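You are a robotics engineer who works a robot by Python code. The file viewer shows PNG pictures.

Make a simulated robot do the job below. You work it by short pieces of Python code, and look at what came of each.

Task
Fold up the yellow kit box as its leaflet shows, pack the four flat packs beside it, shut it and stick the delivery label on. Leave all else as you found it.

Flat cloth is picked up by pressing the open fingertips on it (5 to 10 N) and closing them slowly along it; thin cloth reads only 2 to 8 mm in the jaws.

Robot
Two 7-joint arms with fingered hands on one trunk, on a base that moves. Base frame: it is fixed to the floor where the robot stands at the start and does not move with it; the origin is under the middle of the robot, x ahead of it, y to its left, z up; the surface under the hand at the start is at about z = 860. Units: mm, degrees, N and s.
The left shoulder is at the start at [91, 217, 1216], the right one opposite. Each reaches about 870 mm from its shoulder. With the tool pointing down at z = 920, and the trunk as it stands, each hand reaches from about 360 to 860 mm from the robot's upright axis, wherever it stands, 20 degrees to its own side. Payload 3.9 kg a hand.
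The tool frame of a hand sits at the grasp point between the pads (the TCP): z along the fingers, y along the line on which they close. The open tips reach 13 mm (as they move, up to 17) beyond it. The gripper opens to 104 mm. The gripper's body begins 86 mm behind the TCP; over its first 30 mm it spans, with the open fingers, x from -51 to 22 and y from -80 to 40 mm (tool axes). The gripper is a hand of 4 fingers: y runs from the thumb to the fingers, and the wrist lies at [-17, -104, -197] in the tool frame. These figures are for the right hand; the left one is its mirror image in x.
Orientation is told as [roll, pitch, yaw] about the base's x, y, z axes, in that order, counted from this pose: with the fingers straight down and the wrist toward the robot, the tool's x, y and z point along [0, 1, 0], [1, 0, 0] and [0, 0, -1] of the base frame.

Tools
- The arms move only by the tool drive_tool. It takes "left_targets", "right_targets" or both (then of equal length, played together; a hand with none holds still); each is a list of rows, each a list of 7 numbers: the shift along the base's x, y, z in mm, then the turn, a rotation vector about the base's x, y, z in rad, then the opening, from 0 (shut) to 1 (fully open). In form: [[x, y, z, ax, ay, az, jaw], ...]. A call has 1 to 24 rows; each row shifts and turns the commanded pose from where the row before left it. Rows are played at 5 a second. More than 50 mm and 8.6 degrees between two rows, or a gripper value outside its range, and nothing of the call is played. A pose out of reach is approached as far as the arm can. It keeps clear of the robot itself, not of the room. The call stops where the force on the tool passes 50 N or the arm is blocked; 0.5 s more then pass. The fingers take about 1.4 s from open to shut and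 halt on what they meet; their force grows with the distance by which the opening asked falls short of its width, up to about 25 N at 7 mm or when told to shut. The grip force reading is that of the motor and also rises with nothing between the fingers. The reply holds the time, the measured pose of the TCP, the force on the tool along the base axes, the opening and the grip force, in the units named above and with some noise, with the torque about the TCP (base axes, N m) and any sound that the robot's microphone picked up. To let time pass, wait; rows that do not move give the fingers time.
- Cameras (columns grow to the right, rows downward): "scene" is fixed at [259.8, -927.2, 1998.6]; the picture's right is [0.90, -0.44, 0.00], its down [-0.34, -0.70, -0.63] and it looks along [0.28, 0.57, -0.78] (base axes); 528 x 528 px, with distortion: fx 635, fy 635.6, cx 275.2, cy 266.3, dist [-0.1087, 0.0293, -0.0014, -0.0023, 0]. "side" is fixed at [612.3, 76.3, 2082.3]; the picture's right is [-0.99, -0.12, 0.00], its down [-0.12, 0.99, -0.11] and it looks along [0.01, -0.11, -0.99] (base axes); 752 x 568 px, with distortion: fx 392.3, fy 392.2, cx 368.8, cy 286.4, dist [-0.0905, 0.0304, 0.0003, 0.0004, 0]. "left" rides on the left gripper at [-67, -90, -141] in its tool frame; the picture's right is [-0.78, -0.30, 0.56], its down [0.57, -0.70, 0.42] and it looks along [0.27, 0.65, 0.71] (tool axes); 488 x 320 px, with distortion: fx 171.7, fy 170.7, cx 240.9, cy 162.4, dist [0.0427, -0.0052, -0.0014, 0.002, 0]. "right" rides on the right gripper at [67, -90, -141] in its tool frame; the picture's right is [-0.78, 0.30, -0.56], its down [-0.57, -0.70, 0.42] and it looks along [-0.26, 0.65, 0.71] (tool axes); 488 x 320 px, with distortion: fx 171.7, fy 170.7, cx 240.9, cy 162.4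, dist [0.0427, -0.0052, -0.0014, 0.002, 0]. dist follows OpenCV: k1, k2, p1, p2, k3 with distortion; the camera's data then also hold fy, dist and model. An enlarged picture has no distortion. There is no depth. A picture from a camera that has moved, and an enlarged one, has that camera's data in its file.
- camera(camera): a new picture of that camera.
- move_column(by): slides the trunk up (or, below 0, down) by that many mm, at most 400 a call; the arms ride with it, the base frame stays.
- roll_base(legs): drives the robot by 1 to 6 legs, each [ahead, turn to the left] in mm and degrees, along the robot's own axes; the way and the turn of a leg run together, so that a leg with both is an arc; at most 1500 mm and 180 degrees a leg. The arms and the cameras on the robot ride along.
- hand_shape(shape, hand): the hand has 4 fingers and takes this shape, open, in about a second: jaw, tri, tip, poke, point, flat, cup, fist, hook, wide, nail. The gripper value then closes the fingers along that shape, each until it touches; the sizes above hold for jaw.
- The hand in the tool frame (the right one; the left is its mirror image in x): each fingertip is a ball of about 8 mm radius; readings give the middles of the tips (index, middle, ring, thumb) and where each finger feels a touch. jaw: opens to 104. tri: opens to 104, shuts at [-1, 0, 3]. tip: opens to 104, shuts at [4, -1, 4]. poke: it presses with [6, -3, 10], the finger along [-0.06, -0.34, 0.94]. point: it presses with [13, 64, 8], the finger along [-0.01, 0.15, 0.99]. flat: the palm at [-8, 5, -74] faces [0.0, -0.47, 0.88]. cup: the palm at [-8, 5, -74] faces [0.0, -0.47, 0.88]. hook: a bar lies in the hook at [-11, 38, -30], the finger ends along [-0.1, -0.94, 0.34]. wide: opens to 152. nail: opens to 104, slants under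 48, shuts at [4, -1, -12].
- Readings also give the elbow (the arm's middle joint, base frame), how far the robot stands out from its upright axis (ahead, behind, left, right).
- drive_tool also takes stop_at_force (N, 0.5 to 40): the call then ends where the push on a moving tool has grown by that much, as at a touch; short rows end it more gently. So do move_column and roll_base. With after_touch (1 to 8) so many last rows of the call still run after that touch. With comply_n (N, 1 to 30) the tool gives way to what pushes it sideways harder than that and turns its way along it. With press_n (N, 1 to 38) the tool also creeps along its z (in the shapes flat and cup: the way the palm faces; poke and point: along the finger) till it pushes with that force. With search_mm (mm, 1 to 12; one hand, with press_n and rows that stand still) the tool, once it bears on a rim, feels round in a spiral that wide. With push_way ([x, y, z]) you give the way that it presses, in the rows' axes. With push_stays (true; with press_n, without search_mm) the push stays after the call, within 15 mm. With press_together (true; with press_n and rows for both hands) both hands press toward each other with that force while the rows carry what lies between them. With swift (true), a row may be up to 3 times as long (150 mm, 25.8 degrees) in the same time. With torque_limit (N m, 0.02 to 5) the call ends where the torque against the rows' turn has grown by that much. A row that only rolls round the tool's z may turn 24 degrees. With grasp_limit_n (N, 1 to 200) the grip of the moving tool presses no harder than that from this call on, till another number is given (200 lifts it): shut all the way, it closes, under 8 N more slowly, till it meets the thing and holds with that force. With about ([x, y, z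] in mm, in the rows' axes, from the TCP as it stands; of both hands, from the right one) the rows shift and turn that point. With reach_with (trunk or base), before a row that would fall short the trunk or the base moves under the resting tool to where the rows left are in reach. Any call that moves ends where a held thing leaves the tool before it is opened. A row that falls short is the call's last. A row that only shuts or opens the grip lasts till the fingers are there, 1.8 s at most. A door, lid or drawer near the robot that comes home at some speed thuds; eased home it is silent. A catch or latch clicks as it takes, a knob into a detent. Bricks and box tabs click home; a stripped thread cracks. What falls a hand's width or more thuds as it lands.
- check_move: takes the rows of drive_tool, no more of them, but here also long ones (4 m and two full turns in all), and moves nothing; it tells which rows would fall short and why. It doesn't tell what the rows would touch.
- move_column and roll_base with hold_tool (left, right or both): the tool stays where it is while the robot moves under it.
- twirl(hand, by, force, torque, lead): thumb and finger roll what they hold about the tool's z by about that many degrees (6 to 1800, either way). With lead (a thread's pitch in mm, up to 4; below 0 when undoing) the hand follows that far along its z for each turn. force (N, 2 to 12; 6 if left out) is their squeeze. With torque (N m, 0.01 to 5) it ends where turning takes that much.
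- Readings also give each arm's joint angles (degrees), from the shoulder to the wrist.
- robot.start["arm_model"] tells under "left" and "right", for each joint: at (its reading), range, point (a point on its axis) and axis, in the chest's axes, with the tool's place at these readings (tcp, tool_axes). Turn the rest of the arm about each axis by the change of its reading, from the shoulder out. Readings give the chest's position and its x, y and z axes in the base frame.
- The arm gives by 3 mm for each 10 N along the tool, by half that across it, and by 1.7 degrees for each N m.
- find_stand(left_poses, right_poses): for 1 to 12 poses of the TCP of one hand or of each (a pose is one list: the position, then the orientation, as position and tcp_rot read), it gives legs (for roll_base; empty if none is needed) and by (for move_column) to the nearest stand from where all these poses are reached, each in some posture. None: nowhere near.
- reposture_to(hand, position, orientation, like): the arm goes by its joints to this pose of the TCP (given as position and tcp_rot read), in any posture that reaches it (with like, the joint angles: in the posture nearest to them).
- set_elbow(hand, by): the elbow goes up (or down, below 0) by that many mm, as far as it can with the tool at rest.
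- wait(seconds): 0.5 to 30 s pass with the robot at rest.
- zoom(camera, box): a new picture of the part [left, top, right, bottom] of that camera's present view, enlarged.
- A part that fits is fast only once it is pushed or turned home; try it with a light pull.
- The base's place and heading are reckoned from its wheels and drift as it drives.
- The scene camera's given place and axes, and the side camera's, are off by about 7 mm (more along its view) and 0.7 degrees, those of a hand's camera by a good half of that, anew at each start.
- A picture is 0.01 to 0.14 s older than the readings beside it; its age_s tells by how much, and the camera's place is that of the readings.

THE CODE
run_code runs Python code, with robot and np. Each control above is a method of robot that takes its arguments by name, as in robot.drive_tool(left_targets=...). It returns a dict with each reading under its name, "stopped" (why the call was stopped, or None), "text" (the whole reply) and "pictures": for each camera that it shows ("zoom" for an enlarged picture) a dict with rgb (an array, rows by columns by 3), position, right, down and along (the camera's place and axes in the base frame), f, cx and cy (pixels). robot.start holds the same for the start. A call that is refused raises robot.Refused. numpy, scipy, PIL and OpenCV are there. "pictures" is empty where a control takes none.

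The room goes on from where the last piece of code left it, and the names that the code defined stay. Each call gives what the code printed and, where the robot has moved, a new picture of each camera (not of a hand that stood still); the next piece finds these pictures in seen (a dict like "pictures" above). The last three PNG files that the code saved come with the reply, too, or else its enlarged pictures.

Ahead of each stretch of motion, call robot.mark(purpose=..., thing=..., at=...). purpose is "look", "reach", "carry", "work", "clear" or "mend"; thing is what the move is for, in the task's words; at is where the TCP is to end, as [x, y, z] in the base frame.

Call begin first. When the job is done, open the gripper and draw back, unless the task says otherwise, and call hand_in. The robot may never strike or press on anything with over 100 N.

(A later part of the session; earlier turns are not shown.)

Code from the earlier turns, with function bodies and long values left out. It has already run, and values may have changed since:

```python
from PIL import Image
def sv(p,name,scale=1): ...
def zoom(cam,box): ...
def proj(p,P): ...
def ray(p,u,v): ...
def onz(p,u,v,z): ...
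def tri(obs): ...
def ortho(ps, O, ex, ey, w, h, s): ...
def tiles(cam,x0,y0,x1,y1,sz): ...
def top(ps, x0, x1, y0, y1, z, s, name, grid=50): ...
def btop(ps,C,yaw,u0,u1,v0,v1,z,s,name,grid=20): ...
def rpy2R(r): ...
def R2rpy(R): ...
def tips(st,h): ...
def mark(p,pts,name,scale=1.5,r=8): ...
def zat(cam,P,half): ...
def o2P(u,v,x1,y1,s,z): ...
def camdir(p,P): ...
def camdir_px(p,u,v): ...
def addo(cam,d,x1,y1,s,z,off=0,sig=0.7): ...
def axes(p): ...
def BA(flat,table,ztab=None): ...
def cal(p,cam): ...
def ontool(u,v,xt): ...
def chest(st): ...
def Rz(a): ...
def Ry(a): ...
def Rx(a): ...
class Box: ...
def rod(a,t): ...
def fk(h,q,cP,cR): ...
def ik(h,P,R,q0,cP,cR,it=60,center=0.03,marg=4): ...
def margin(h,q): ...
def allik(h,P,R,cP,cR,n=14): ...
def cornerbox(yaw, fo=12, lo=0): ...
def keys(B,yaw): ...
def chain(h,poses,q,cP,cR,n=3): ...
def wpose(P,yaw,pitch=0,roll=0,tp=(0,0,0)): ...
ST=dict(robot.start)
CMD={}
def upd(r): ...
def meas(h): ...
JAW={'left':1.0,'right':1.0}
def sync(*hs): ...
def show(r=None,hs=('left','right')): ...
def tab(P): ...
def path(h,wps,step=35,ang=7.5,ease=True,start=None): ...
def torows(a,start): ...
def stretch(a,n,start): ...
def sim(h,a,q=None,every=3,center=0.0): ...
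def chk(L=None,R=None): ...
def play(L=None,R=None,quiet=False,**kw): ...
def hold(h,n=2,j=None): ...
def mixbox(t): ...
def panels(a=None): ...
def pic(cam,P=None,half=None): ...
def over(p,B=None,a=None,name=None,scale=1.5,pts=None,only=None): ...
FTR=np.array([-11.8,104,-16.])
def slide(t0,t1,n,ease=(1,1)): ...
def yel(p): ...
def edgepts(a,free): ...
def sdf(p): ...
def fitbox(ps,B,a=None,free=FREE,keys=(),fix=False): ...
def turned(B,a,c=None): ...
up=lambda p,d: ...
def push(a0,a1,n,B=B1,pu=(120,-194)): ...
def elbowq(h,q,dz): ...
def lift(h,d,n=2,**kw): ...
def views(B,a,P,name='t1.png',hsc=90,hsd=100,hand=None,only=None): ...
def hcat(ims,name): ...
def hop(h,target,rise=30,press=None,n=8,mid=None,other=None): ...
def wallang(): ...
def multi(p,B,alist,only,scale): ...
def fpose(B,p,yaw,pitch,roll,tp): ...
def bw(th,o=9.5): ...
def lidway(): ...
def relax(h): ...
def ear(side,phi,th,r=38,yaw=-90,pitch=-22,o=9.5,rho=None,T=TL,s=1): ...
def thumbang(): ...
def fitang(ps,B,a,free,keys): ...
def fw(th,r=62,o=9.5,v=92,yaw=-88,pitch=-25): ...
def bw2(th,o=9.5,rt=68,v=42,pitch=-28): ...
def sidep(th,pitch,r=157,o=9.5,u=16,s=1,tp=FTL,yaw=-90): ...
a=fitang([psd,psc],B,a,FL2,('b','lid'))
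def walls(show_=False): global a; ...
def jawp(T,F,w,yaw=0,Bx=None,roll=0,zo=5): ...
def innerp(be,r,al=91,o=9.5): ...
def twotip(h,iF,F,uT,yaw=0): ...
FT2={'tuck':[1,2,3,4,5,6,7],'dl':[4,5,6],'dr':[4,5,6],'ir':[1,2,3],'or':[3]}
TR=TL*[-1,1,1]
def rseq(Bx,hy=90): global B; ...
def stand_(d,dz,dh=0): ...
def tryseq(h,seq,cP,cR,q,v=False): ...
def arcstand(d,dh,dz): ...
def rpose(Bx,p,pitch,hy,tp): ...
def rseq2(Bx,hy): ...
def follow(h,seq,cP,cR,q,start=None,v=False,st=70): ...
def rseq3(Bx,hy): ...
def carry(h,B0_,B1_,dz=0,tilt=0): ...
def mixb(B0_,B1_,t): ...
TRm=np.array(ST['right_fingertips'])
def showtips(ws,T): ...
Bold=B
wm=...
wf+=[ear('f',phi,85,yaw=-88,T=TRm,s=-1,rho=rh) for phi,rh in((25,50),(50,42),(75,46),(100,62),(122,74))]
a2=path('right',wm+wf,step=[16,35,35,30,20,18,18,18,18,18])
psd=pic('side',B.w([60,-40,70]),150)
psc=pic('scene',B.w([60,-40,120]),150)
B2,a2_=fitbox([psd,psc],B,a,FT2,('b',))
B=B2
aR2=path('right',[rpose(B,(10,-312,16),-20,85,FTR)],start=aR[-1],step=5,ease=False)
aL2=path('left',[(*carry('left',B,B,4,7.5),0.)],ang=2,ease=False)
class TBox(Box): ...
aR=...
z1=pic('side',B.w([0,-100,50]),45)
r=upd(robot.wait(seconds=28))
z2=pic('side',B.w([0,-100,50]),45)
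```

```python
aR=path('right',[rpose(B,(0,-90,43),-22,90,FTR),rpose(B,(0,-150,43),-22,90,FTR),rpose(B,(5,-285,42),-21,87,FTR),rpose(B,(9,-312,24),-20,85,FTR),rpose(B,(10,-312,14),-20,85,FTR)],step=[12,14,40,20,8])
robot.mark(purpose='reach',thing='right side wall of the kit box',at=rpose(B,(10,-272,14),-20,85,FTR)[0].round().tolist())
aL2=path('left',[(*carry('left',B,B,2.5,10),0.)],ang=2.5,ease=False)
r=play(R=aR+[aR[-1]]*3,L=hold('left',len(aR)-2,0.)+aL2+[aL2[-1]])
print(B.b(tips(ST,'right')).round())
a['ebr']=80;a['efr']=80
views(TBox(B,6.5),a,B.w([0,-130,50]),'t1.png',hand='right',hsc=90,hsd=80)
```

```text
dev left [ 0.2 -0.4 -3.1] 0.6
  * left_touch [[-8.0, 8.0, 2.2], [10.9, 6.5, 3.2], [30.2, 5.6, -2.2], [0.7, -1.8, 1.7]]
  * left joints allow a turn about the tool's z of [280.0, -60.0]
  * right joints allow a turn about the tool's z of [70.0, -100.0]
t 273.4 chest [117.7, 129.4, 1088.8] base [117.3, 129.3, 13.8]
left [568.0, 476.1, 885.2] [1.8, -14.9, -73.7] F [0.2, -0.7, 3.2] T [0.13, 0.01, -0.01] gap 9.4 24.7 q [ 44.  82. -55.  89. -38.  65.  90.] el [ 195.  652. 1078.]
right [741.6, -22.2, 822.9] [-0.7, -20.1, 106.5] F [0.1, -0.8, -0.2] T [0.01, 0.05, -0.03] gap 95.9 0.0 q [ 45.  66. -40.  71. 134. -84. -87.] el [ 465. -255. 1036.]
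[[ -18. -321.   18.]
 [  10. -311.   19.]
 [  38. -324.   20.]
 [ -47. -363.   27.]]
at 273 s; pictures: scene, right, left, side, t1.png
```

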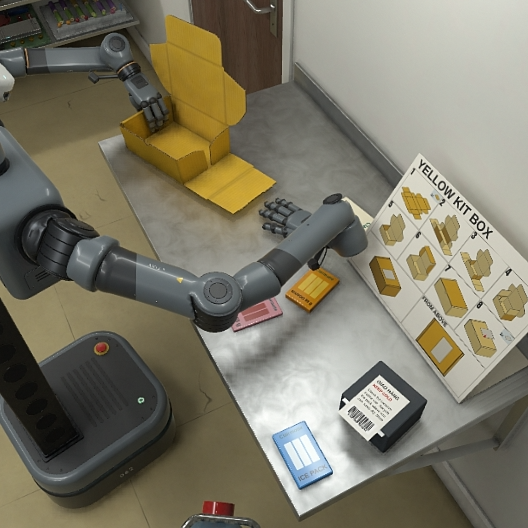

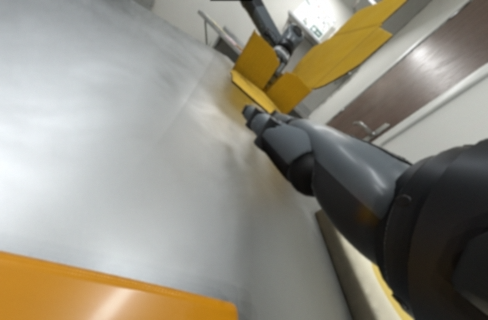

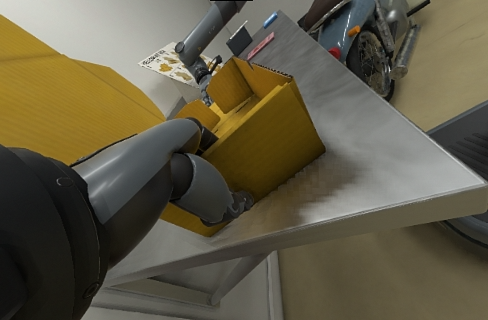

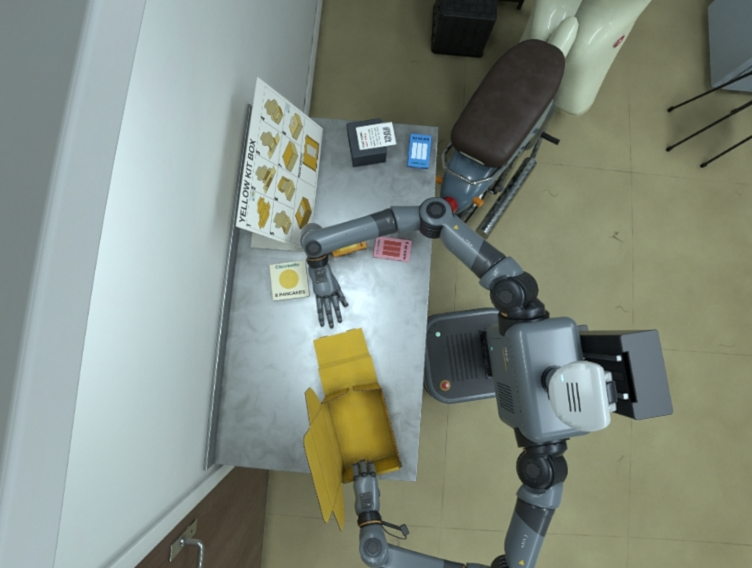

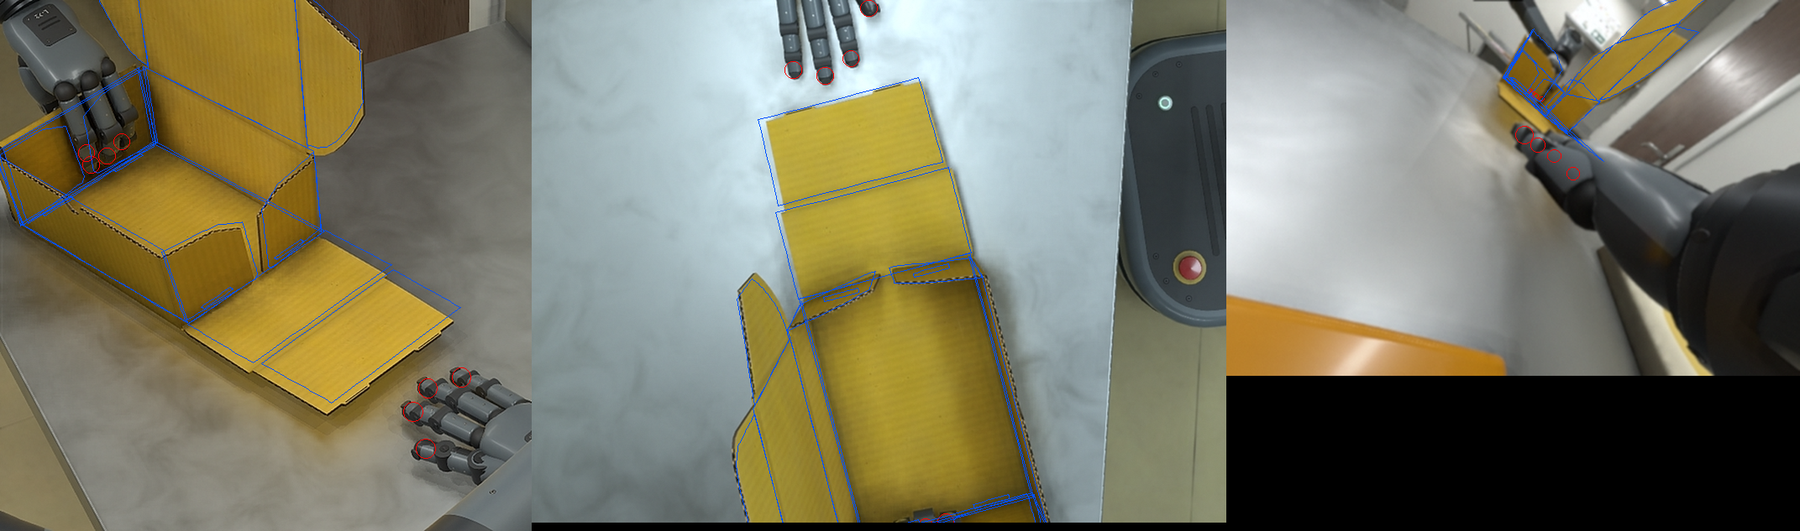

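```python
aR=path('right',[rpose(B,(13,-303,9),-20,86,FTR),rpose(B,(20,-270,9),-20,88,FTR)],step=[6,10],ease=False)
aL=path('left',[(*carry('left',B,B,0,2),0.)],ang=1,ease=False)
r=play(R=aR+[aR[-1]],L=aL,quiet=True)
print(B.b(tips(ST,'right')).round(),ST['right_touch'],ST['right_contact_force'])
z1=pic('scene',B.w([0,-270,20]),40)
sync('left')
aL=path('left',[(*carry('left',B,B,0,-16),0.)],ang=4,ease=False)
r=play(L=aL+[aL[-1]])
psd=pic('side',B.w([60,-40,70]),150);psc=pic('scene',B.w([60,-40,120]),150)
FT3={'tuck':[1,2,3,4,5,6,7],'dl':[4,5,6],'dr':[4,5,6],'f':[2,3],'ol':[1]}
B2,a2_=fitbox([psd,psc],B,a,{'tuck':[1,2,3,4,5,6,7],'dl':[4,5,6],'dr':[4,5,6],'f':[0,2]},())
print(B2.b(tips(ST,'right')).round(),ST['right_touch'],B2.b(tips(ST,'left')).round())
hcat([Image.fromarray(z1['rgb']),over(psd,B2,a,scale=1),over(psc,B2,a,scale=1.05)],'t1.png')
```

```text
dev left [ 0.2 -0.5 -3.1] 0.8
[[  -7. -280.   13.]
 [  20. -269.   14.]
 [  49. -280.   14.]
 [ -34. -323.   23.]] [[22.4, 103.9, -23.5], None, [-43.9, 107.0, -24.9], None] [0.3, 0.1, 0.7]
  * left_touch [[-7.3, 7.0, 2.7], [10.8, 5.0, 2.3], [30.5, 3.8, -1.3], [1.4, -2.7, 1.2]]
  * right_touch [None, [-10.4, 97.8, -40.2], None, None]
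  * left joints allow a turn about the tool's z of [290.0, -50.0]
t 276.2 chest [118.2, 128.7, 1090.0] base [117.3, 129.3, 13.8]
left [568.7, 471.9, 884.3] [0.5, -0.9, -73.3] F [-0.8, 1.5, 4.5] T [0.0, -0.04, -0.02] gap 9.6 24.8 q [ 54.  80. -60.  90. -52.  67. 104.] el [ 217.  647. 1097.]
fit [601.69, 359.65, 21.03] inliers 0.28
[[  -6. -284.   13.]
 [  22. -273.   12.]
 [  50. -284.   14.]
 [ -33. -327.   23.]] [None, [-10.4, 97.8, -40.2], None, None] [[  0. 105.  22.]
 [ 20. 105.  23.]
 [ 39. 105.  26.]
 [ 10. 126.  22.]]
at 276 s; pictures: scene, right, left, side, t1.png
```

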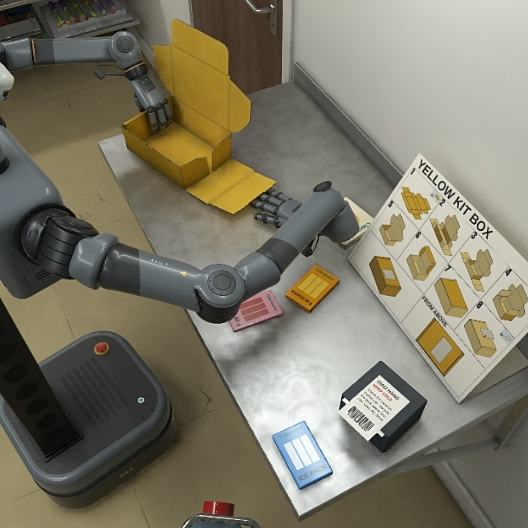

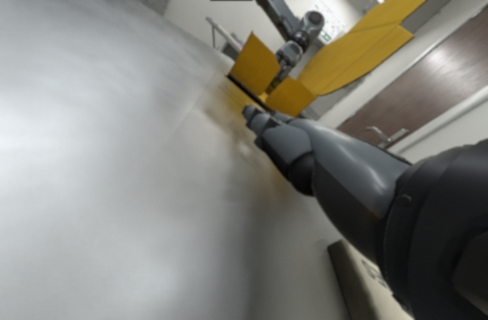

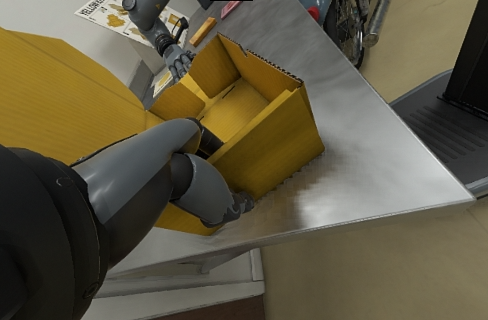

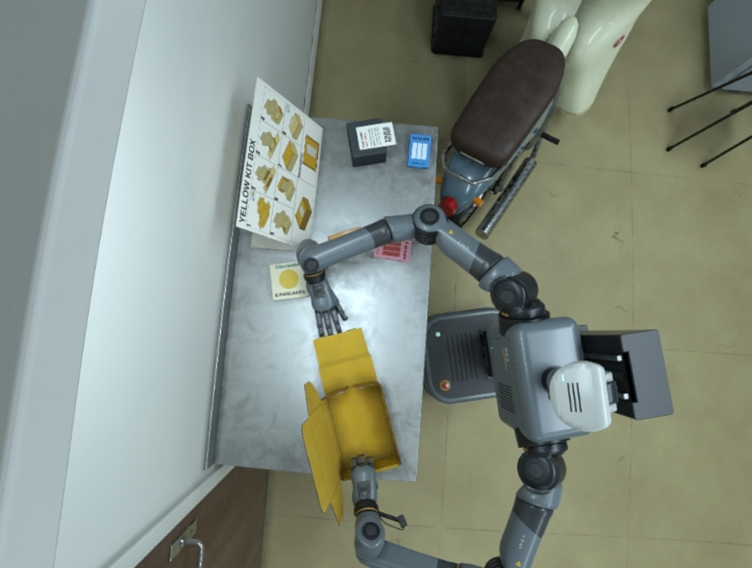

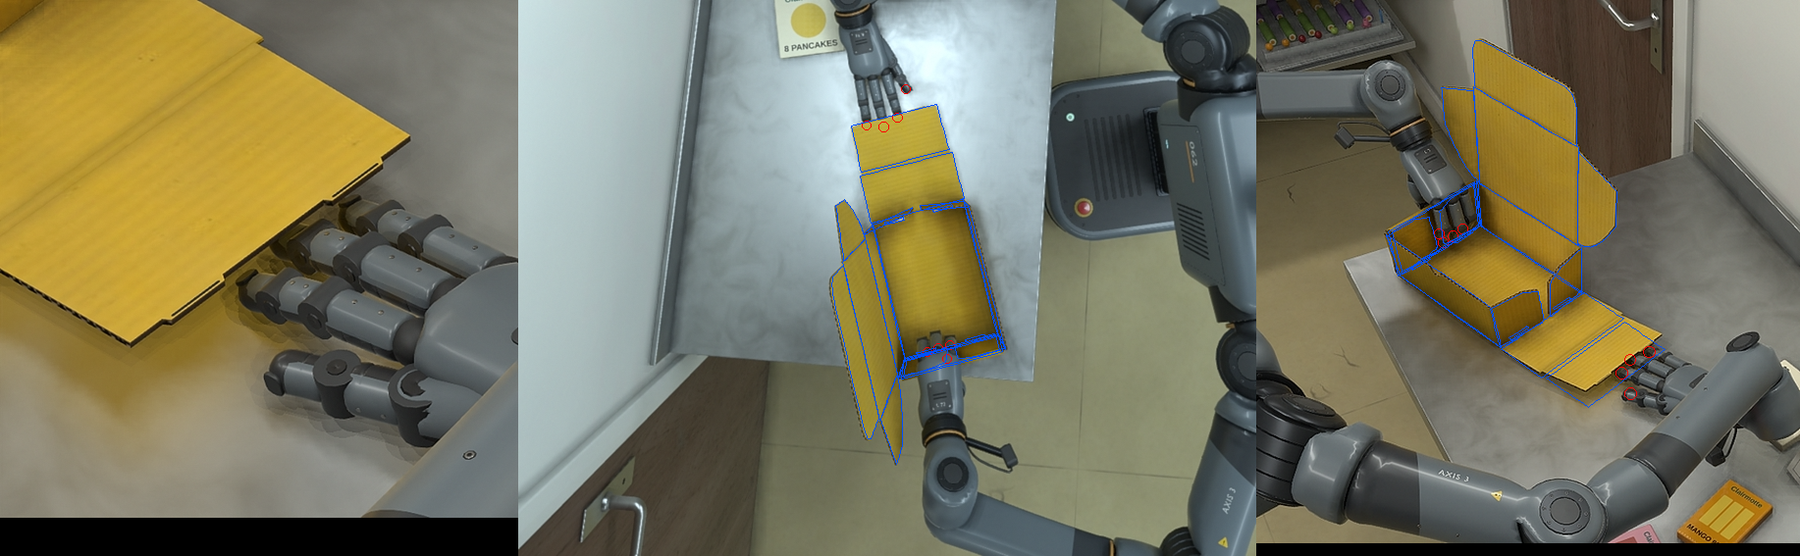

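```python
B=B2;relax('left');P,R=CMD['left'];pb=B.b(P);print(pb.round(1))
wl=[(P,R,.32),(*B.pose((pb[0],115,60),-92,0),.4),(*B.pose((pb[0]-3,112,108),-91,0),.4),(*B.pose((-22,66,112),-90,0),.3),(*B.pose((-36,44,70),-90,1),.15),(*B.pose((-36,42,20),-90,1),.15)]
aL=path('left',wl,step=[10,20,25,25,25,20]);print(len(aL));sim('left',aL,every=4)
robot.mark(purpose='reach',thing='floor of the kit box',at=aL[-1][0].round().tolist())
r=play(L=aL,quiet=True);sync('left')
r=play(L=hold('left',6),press_n=14,push_way=[0,0,-1],push_stays=True);show(hs=('right',))
psd=pic('side',B.w([60,-40,70]),150);psc=pic('scene',B.w([60,-40,120]),150)
FT3={'tuck':[1,2,3,4,5,6,7],'dl':[4,5,6],'dr':[4,5,6],'f':[0,2]}
B2,a2_=fitbox([psd,psc],B,a,FT3,())
print(B2.b(tips(ST,'right')).round(),ST['right_touch'],B2.b(tips(ST,'left')).round())
views(B2,a,B.w([0,-30,50]),'t1.png',hsc=90,hsd=90)
```

```text
[  9.5 116.3  23.9]
14
  l 0 [569. 472. 883.] [ 54.  81. -60.  91. -52.  67. 104.] e 0 el [ 216.  646. 1097.] wr [ 553.  579. 1078.]
  l 4 [569. 470. 933.] [ 59.  83. -59.  92. -52.  70. 111.] e 0 el [ 215.  646. 1116.] wr [ 551.  574. 1129.]
  l 8 [557. 410. 970.] [ 64.  83. -58. 101. -54.  68. 124.] e 0 el [ 220.  644. 1130.] wr [ 535.  514. 1167.]
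  l 12 [553. 386. 889.] [ 58.  79. -62. 104. -61.  59. 124.] e 0 el [ 228.  644. 1104.] wr [ 532.  486. 1087.]
  l 13 [553. 386. 879.] [ 58.  79. -63. 104. -61.  58. 124.] e 0 el [ 229.  643. 1100.] wr [ 532.  486. 1077.]
  dev left [-0.8 -1.6 -2.9] 0.6
  * left_mean force [-0.06, 0.57, 11.43]
  * left_still pressing with 14
  * left_touch [[-13.1, 16.3, 13.3], [10.2, 12.5, 13.2], None, [-4.3, -20.4, 12.7]]
  * right_mean force [0.24, -0.34, -0.3]
  * left joints allow a turn about the tool's z of [310.0, -30.0]
t 282.8 chest [117.4, 129.6, 1092.2] base [117.3, 129.3, 13.8]
left [553.5, 384.1, 876.7] [0.1, 0.4, -69.1] F [-1.1, 0.2, 13.4] T [-0.05, 0.09, 0.0] gap 16.5 0.1 q [ 56.  78. -62. 103. -62.  58. 123.] el [ 230.  642. 1098.]
t 282.8 chest [117.4, 129.6, 1092.2] base [117.3, 129.3, 13.8]
right [737.2, 21.1, 819.7] [-0.3, -19.9, 109.2] F [0.3, 0.2, -0.6] T [-0.06, -0.01, -0.03] gap 95.9 0.2 q [ 48.  62. -43.  72. 132. -82. -86.] el [ 479. -236. 1024.]
fit [601.47, 362.36, 21.19] inliers 0.34
[[ -10. -285.   15.]
 [  18. -276.   12.]
 [  46. -286.   16.]
 [ -37. -329.   24.]] [None, [-10.9, 98.8, -39.5], None, None] [[-45.  22.  13.]
 [-26.  21.  14.]
 [ -7.  21.  18.]
 [-37.  55.  15.]]
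at 283 s; pictures: scene, left, side, t1.png
```

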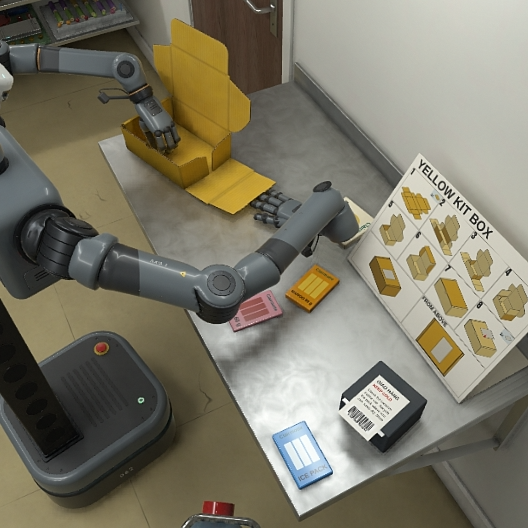

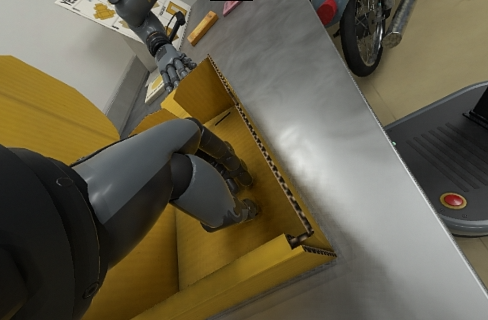

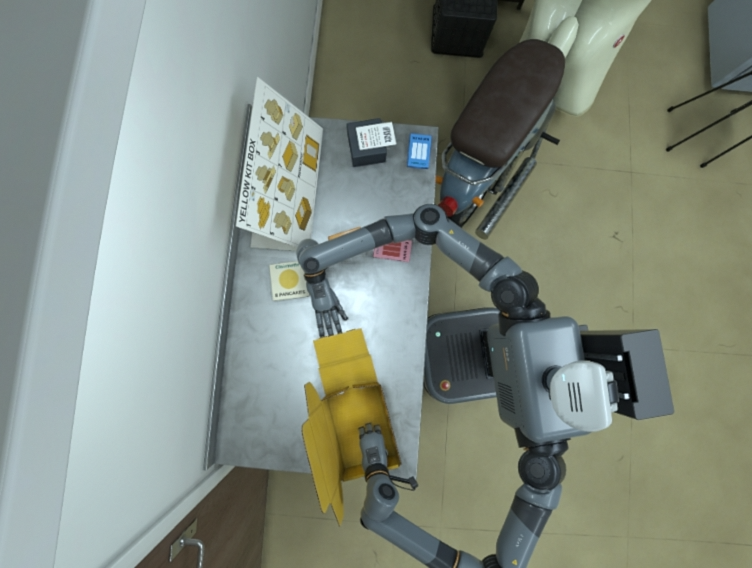

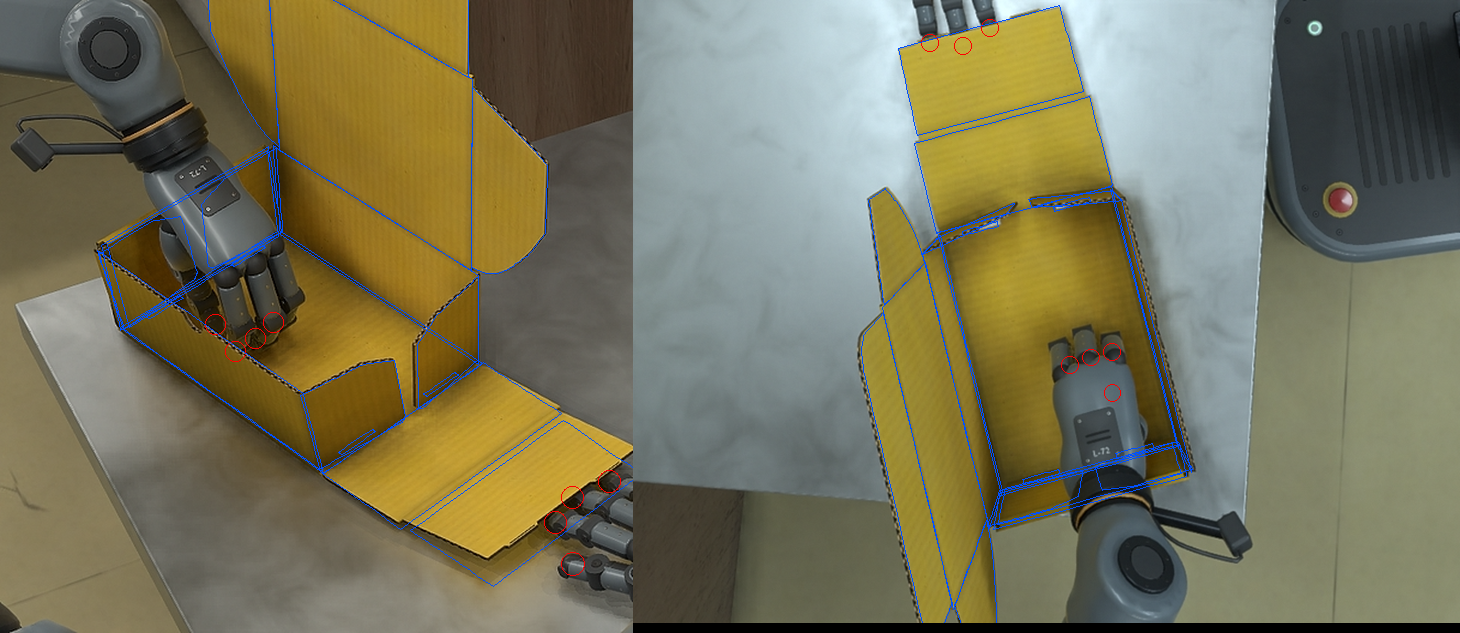

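```python
B=Box(601.5,361.8,21.15);FM=TR[1]
def sidr(th,p,r=156,o=9.5,u=20,hy=88):
    t=np.radians(th);return rpose(B,(u,-(118+r*np.cos(t)+o*np.sin(t)),1.5+r*np.sin(t)-o*np.cos(t)),p,hy,FM)
sync('right')
aR=path('right',[sidr(th,p,r) for th,p,r in((18,-23,152),(32,-27,153),(46,-29,155),(60,-28,156),(75,-25,157),(88,-21,157),(98,-17,157))],step=[12,14,18,20,20,20,18])
print(len(aR));sim('right',aR,every=4)
robot.mark(purpose='work',thing='right side wall of the kit box',at=aR[-1][0].round().tolist())
r=play(R=aR);show(hs=('left',))
print(B.b(tips(ST,'right')).round())
a.update({'or':92,'ir':12,'ebr':92,'efr':92})
views(B,a,B.w([0,-100,70]),'t1.png',hand='right',hsc=70,hsd=55,only=('or','ir','ebr','efr','base'))
```

```text
15
  r 0 [737.  24. 825.] [ 48.  62. -42.  72. 132. -82. -85.] e 0 el [ 477. -236. 1030.] wr [ 807. -129.  972.]
  r 4 [730.  48. 869.] [ 48.  63. -39.  75. 138. -83. -82.] e 0 el [ 477. -238. 1035.] wr [ 805. -118.  997.]
  r 8 [713.  92. 923.] [ 51.  65. -38.  83. 140. -78. -73.] e 0 el [ 479. -241. 1051.] wr [ 789.  -77. 1047.]
  r 12 [689. 153. 961.] [ 59.  64. -42.  94. 133. -71. -60.] e 0 el [ 493. -228. 1075.] wr [ 760.   -1. 1107.]
  r 14 [680. 177. 969.] [ 63.  63. -45.  97. 129. -69. -54.] e 0 el [ 502. -216. 1085.] wr [ 746.   33. 1126.]
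  dev right [ 2.6  0.3 -2. ] 0.5
  * left_still pressing with 14
  * left_touch [[-12.2, 14.8, 12.9], None, None, [-4.1, -21.2, 13.0]]
  * right_touch [None, [-6.9, 110.7, -12.7], None, None]
  * right joints allow a turn about the tool's z of [240.0, -130.0]
t 287.1 chest [117.4, 129.4, 1092.3] base [117.3, 129.3, 13.8]
right [682.5, 177.0, 966.8] [-0.5, -17.5, 109.2] F [0.5, -1.5, 0.6] T [0.12, 0.0, 0.0] gap 95.9 0.1 q [ 62.  62. -44.  96. 128. -70. -54.] el [ 504. -216. 1078.]
t 287.1 chest [117.4, 129.4, 1092.3] base [117.3, 129.3, 13.8]
left [553.9, 383.6, 876.8] [0.1, 0.1, -69.2] F [0.1, -1.6, 13.0] T [-0.14, 0.09, -0.03] gap 16.0 0.0 q [ 56.  78. -62. 103. -61.  58. 123.] el [ 232.  645. 1095.]
[[  -5. -118.  158.]
 [  23. -109.  151.]
 [  49. -120.  155.]
 [ -32. -161.  170.]]
at 287 s; pictures: scene, right, side, t1.png
```

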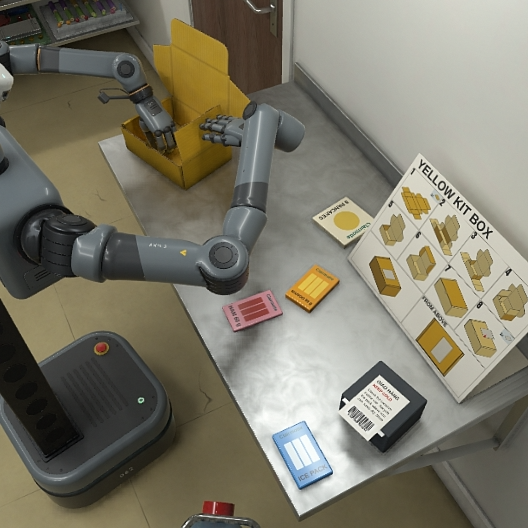

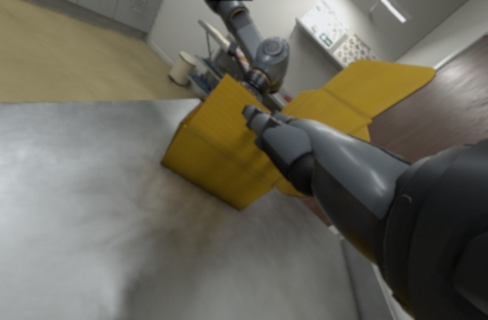

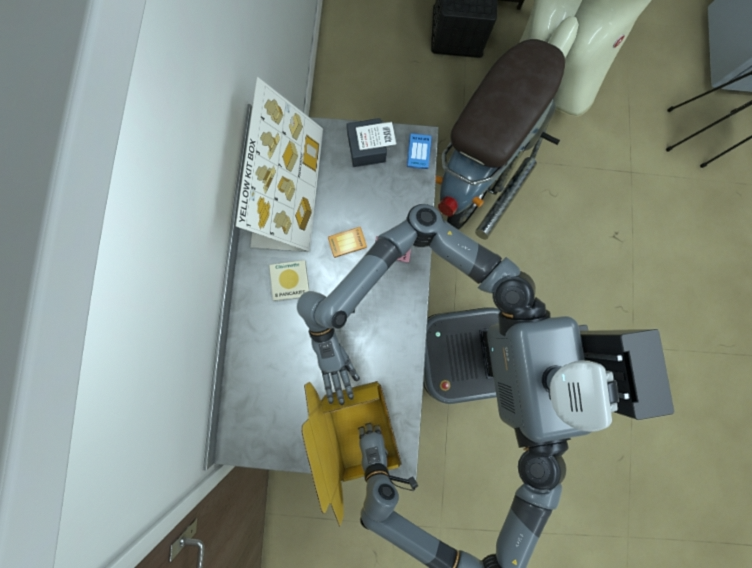

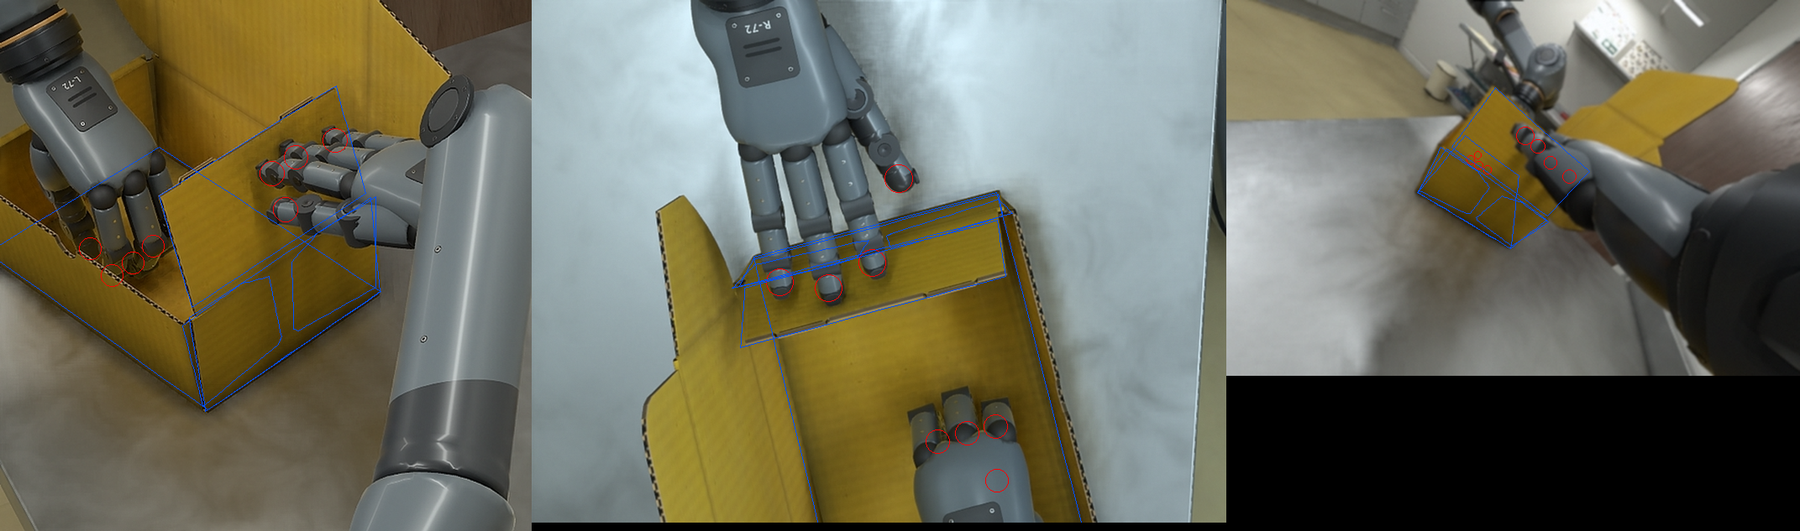

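```python
w2=[rpose(B,(20,-v,z),p,88,FM) for v,z,p in((88,167,-18),(74,171,-21),(57,171,-23),(46,167,-22),(45,156,-19),(37,141,-16))]
aR=path('right',w2,step=11)
robot.mark(purpose='work',thing='right inner wall of the kit box',at=aR[-1][0].round().tolist())
r=play(R=aR)
print(B.b(tips(ST,'right')).round())
a.update({'or':92,'ir':50})
views(B,a,B.w([0,-90,70]),'t1.png',hand='left',hsc=60,hsd=50,only=('or','ir','ebr','efr'))
```

```text
dev right [ 3.   0.3 -0.5] 0.5
  * left_still pressing with 14
  * left_touch [[-12.1, 14.1, 12.0], [10.1, 12.0, 12.5], None, [-4.8, -15.8, 12.3]]
  * right_touch [[16.4, 91.7, -23.2], None, None, None]
  * right joints allow a turn about the tool's z of [230.0, -140.0]
t 289.4 chest [117.5, 128.8, 1088.9] base [117.3, 129.3, 13.8]
right [658.5, 240.1, 952.7] [-0.7, -16.4, 109.5] F [-0.2, 0.0, 2.5] T [0.11, 0.14, -0.01] gap 0.0 0.0 q [ 66.  56. -50.  99. 122. -63. -48.] el [ 517. -182. 1074.]
[[ -5. -48. 147.]
 [ 24. -39. 143.]
 [ 51. -48. 151.]
 [-32. -92. 155.]]
at 289 s; pictures: scene, right, side, t1.png
```

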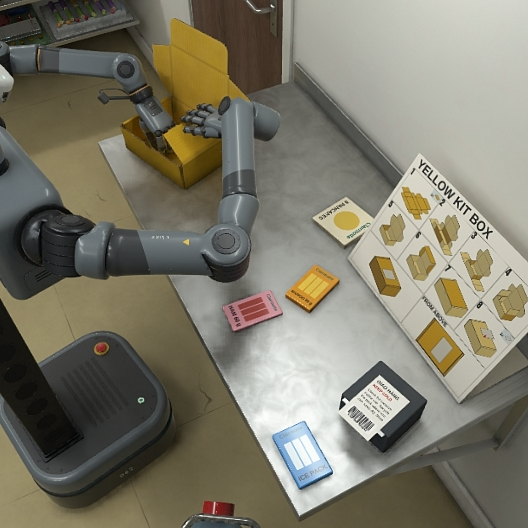

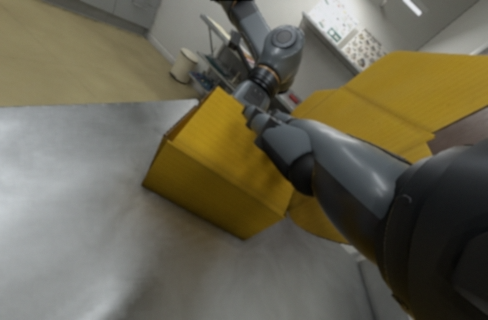

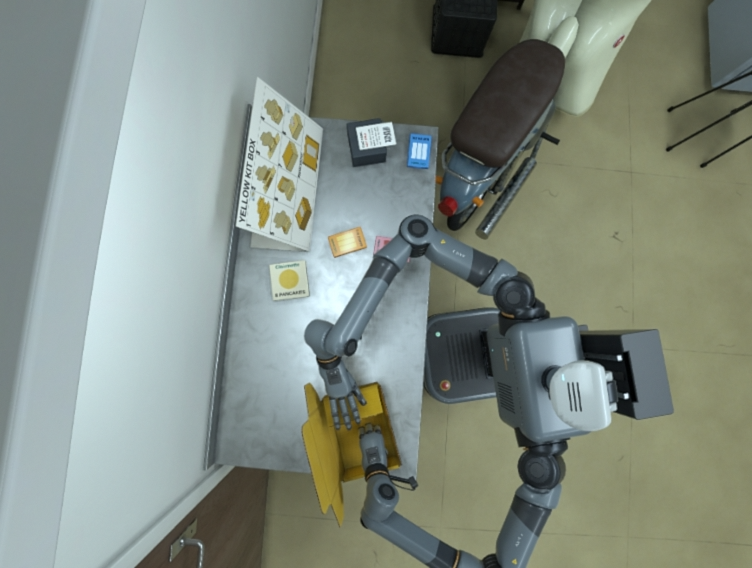

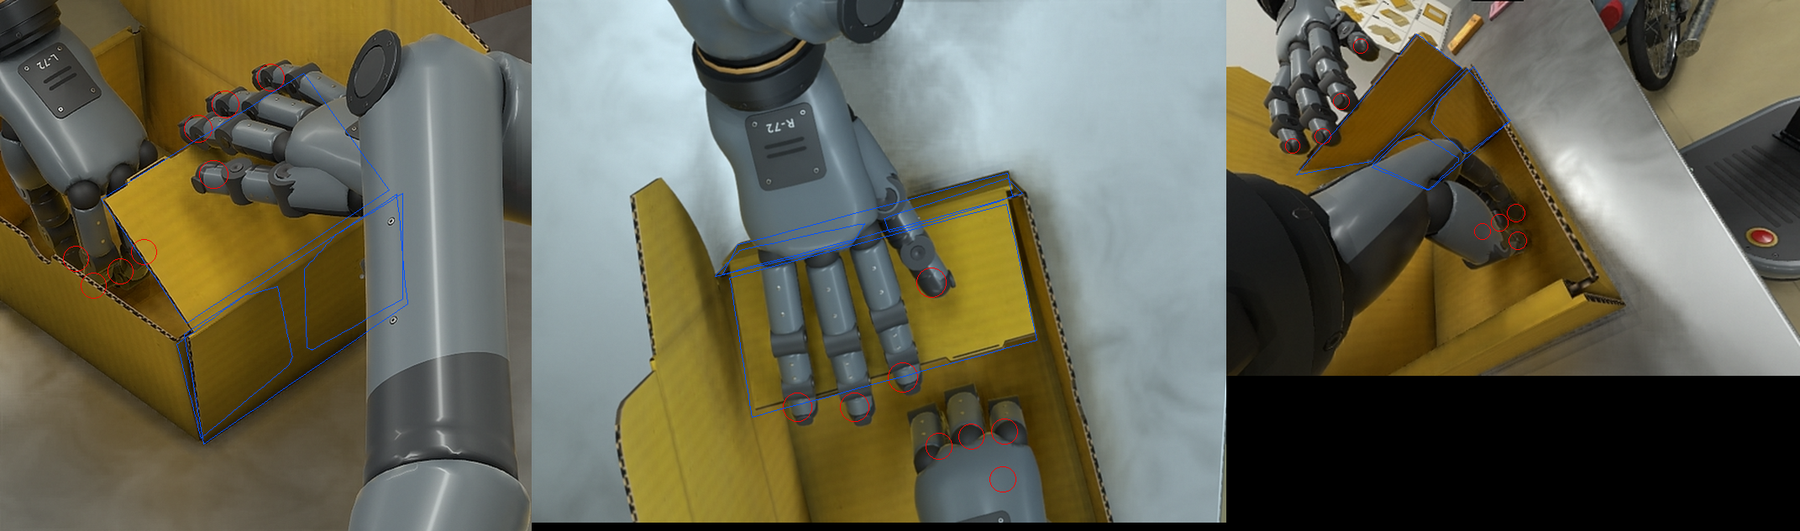

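```python
w2=[rpose(B,(19,-v,z),p,88,FM) for v,z,p in((27,120,-14),(21,90,-6),(24,59,8),(33,38,20))]
aR=path('right',w2,step=14);sim('right',aR,every=3)
robot.mark(purpose='work',thing='right inner wall of the kit box',at=aR[-1][0].round().tolist())
r=play(R=aR,stop_at_force=9);show(hs=('left',))
print(B.b(tips(ST,'right')).round())
a.update({'or':90,'ir':122})
views(B,a,B.w([0,-90,60]),'t1.png',hand='left',hsc=60,hsd=50,only=('or','ir'))
```

```text
r 0 [653. 244. 947.] [ 67.  56. -51. 100. 121. -62. -46.] e 0 el [ 519. -184. 1076.] wr [ 718.  105. 1109.]
  r 3 [652. 246. 916.] [ 75.  53. -61. 101. 109. -66. -37.] e 0 el [ 532. -155. 1098.] wr [ 698.  155. 1115.]
  r 6 [656. 235. 916.] [ 84.  48. -69.  99. 101. -77. -28.] e 0 el [ 542. -116. 1127.] wr [ 677.  209. 1136.]
  * left_still pressing with 14
  * left_touch [[-13.2, 20.1, 13.8], None, None, None]
  * right_touch [[15.4, 88.6, -22.3], None, [-39.2, 92.9, -19.9], None]
  * right joints allow a turn about the tool's z of [190.0, -100.0]
t 292.1 chest [117.3, 129.5, 1091.9] base [117.3, 129.3, 13.8]
right [657.5, 235.9, 914.6] [-1.6, 20.0, 109.4] F [-1.0, 2.5, 0.6] T [0.13, -0.02, 0.11] gap 96.1 0.0 q [ 84.  47. -69.  98. 101. -76. -29.] el [ 544. -114. 1125.]
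t 292.1 chest [117.3, 129.5, 1091.9] base [117.3, 129.3, 13.8]
left [554.7, 384.3, 876.3] [0.0, -0.1, -69.1] F [2.2, -2.8, 13.4] T [-0.39, 0.04, 0.06] gap 17.0 0.1 q [ 57.  78. -63. 103. -61.  57. 122.] el [ 228.  642. 1097.]
[[ -8. -40.  45.]
 [ 21. -32.  39.]
 [ 48. -39.  46.]
 [-34. -68.  80.]]
at 292 s; pictures: scene, right, side, t1.png
```

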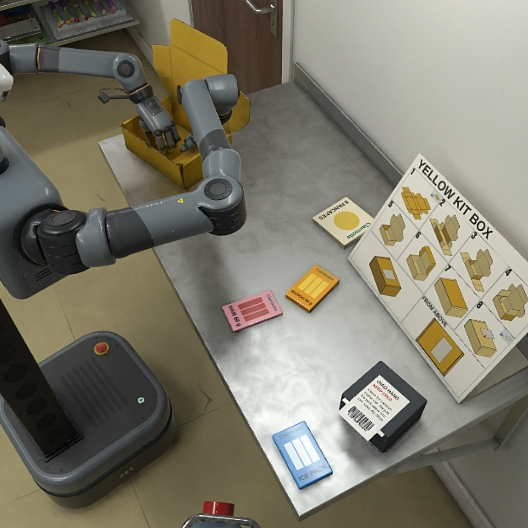

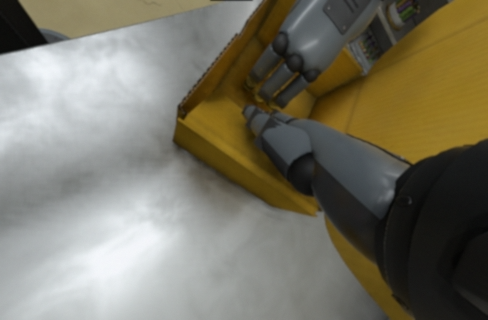

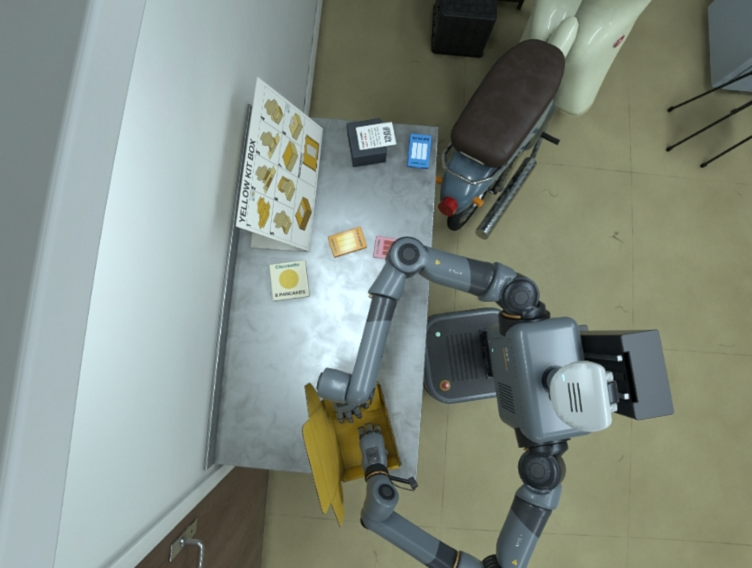

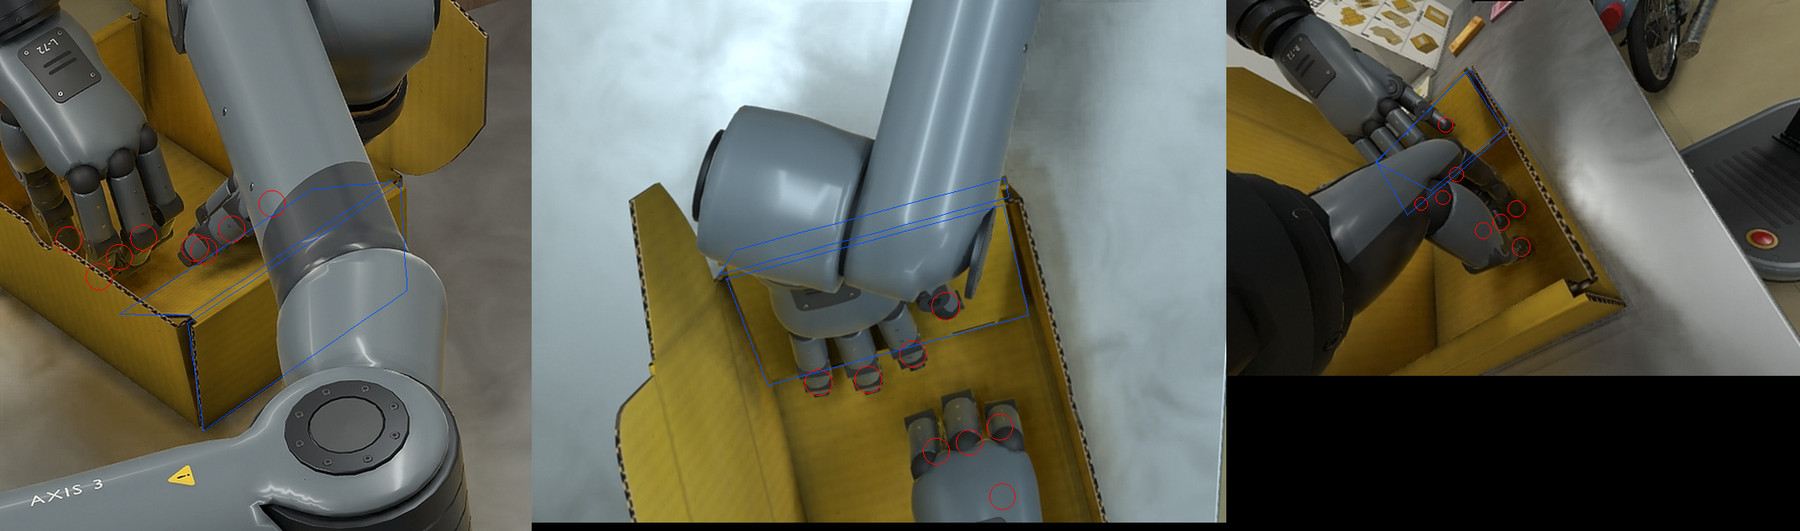

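```python
r=upd(robot.wait(seconds=20))
w2=[rpose(B,(19,-v,z),p,88,FM) for v,z,p in((28,60,9),(32,92,-4),(52,124,-14),(85,152,-20),(120,175,-25))]+[B.pose((20,-215,125),90,-32,0)]
aR=path('right',w2,step=[12,14,16,18,25,30]);sim('right',aR,every=3)
robot.mark(purpose='reach',thing='right double wall of the kit box',at=B.w([20,-114,23]).round().tolist())
r=play(R=aR,quiet=True)
r=upd(robot.hand_shape(shape='jaw',hand='right'));JAW['right']=1;show(r)
print(B.b(tips(ST,'right')).round())
a.update({'or':66,'ir':80,'ebr':82,'efr':86})
views(B,a,B.w([0,-110,60]),'t1.png',hand='right',hsc=60,hsd=55,only=('or','ir','ebr','efr'))
```

```text
r 0 [656. 236. 916.] [ 82.  49. -68. 100. 102. -74. -30.] e 0 el [ 540. -126. 1124.] wr [ 682.  197. 1134.]
  r 3 [656. 236. 927.] [ 71.  56. -57. 101. 115. -64. -42.] e 0 el [ 524. -173. 1093.] wr [ 710.  125. 1113.]
  r 6 [670. 200. 956.] [ 63.  61. -47.  98. 129. -65. -54.] e 0 el [ 504. -210. 1077.] wr [ 739.   50. 1106.]
  r 9 [698. 168. 984.] [ 58.  60. -39.  85. 141. -74. -66.] e 0 el [ 501. -212. 1062.] wr [ 783.   -5. 1095.]
  dev right [ 2.6 -0.9 -3. ] 0.4
  * left_still pressing with 14
  * left_touch [[-12.5, 16.2, 13.7], None, None, [-3.5, -20.2, 13.1]]
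t 315.5 chest [115.6, 128.7, 1092.8] base [117.3, 129.3, 13.8]
left [554.9, 384.6, 875.1] [0.1, 0.5, -69.1] F [0.7, 0.2, 14.1] T [0.07, 0.14, -0.05] gap 15.3 0.0 q [ 57.  78. -63. 103. -61.  57. 123.] el [ 230.  645. 1097.]
right [700.2, 167.6, 981.5] [0.2, -32.1, 111.1] F [-0.1, 0.3, 0.0] T [-0.02, -0.01, 0.02] gap 97.6 0.1 q [ 58.  59. -38.  84. 140. -74. -66.] el [ 503. -211. 1059.]
[[   8. -162.  153.]
 [  33. -163.  153.]
 [  57. -162.  157.]
 [  10. -259.   91.]]
at 316 s; pictures: scene, right, side, t1.png
```

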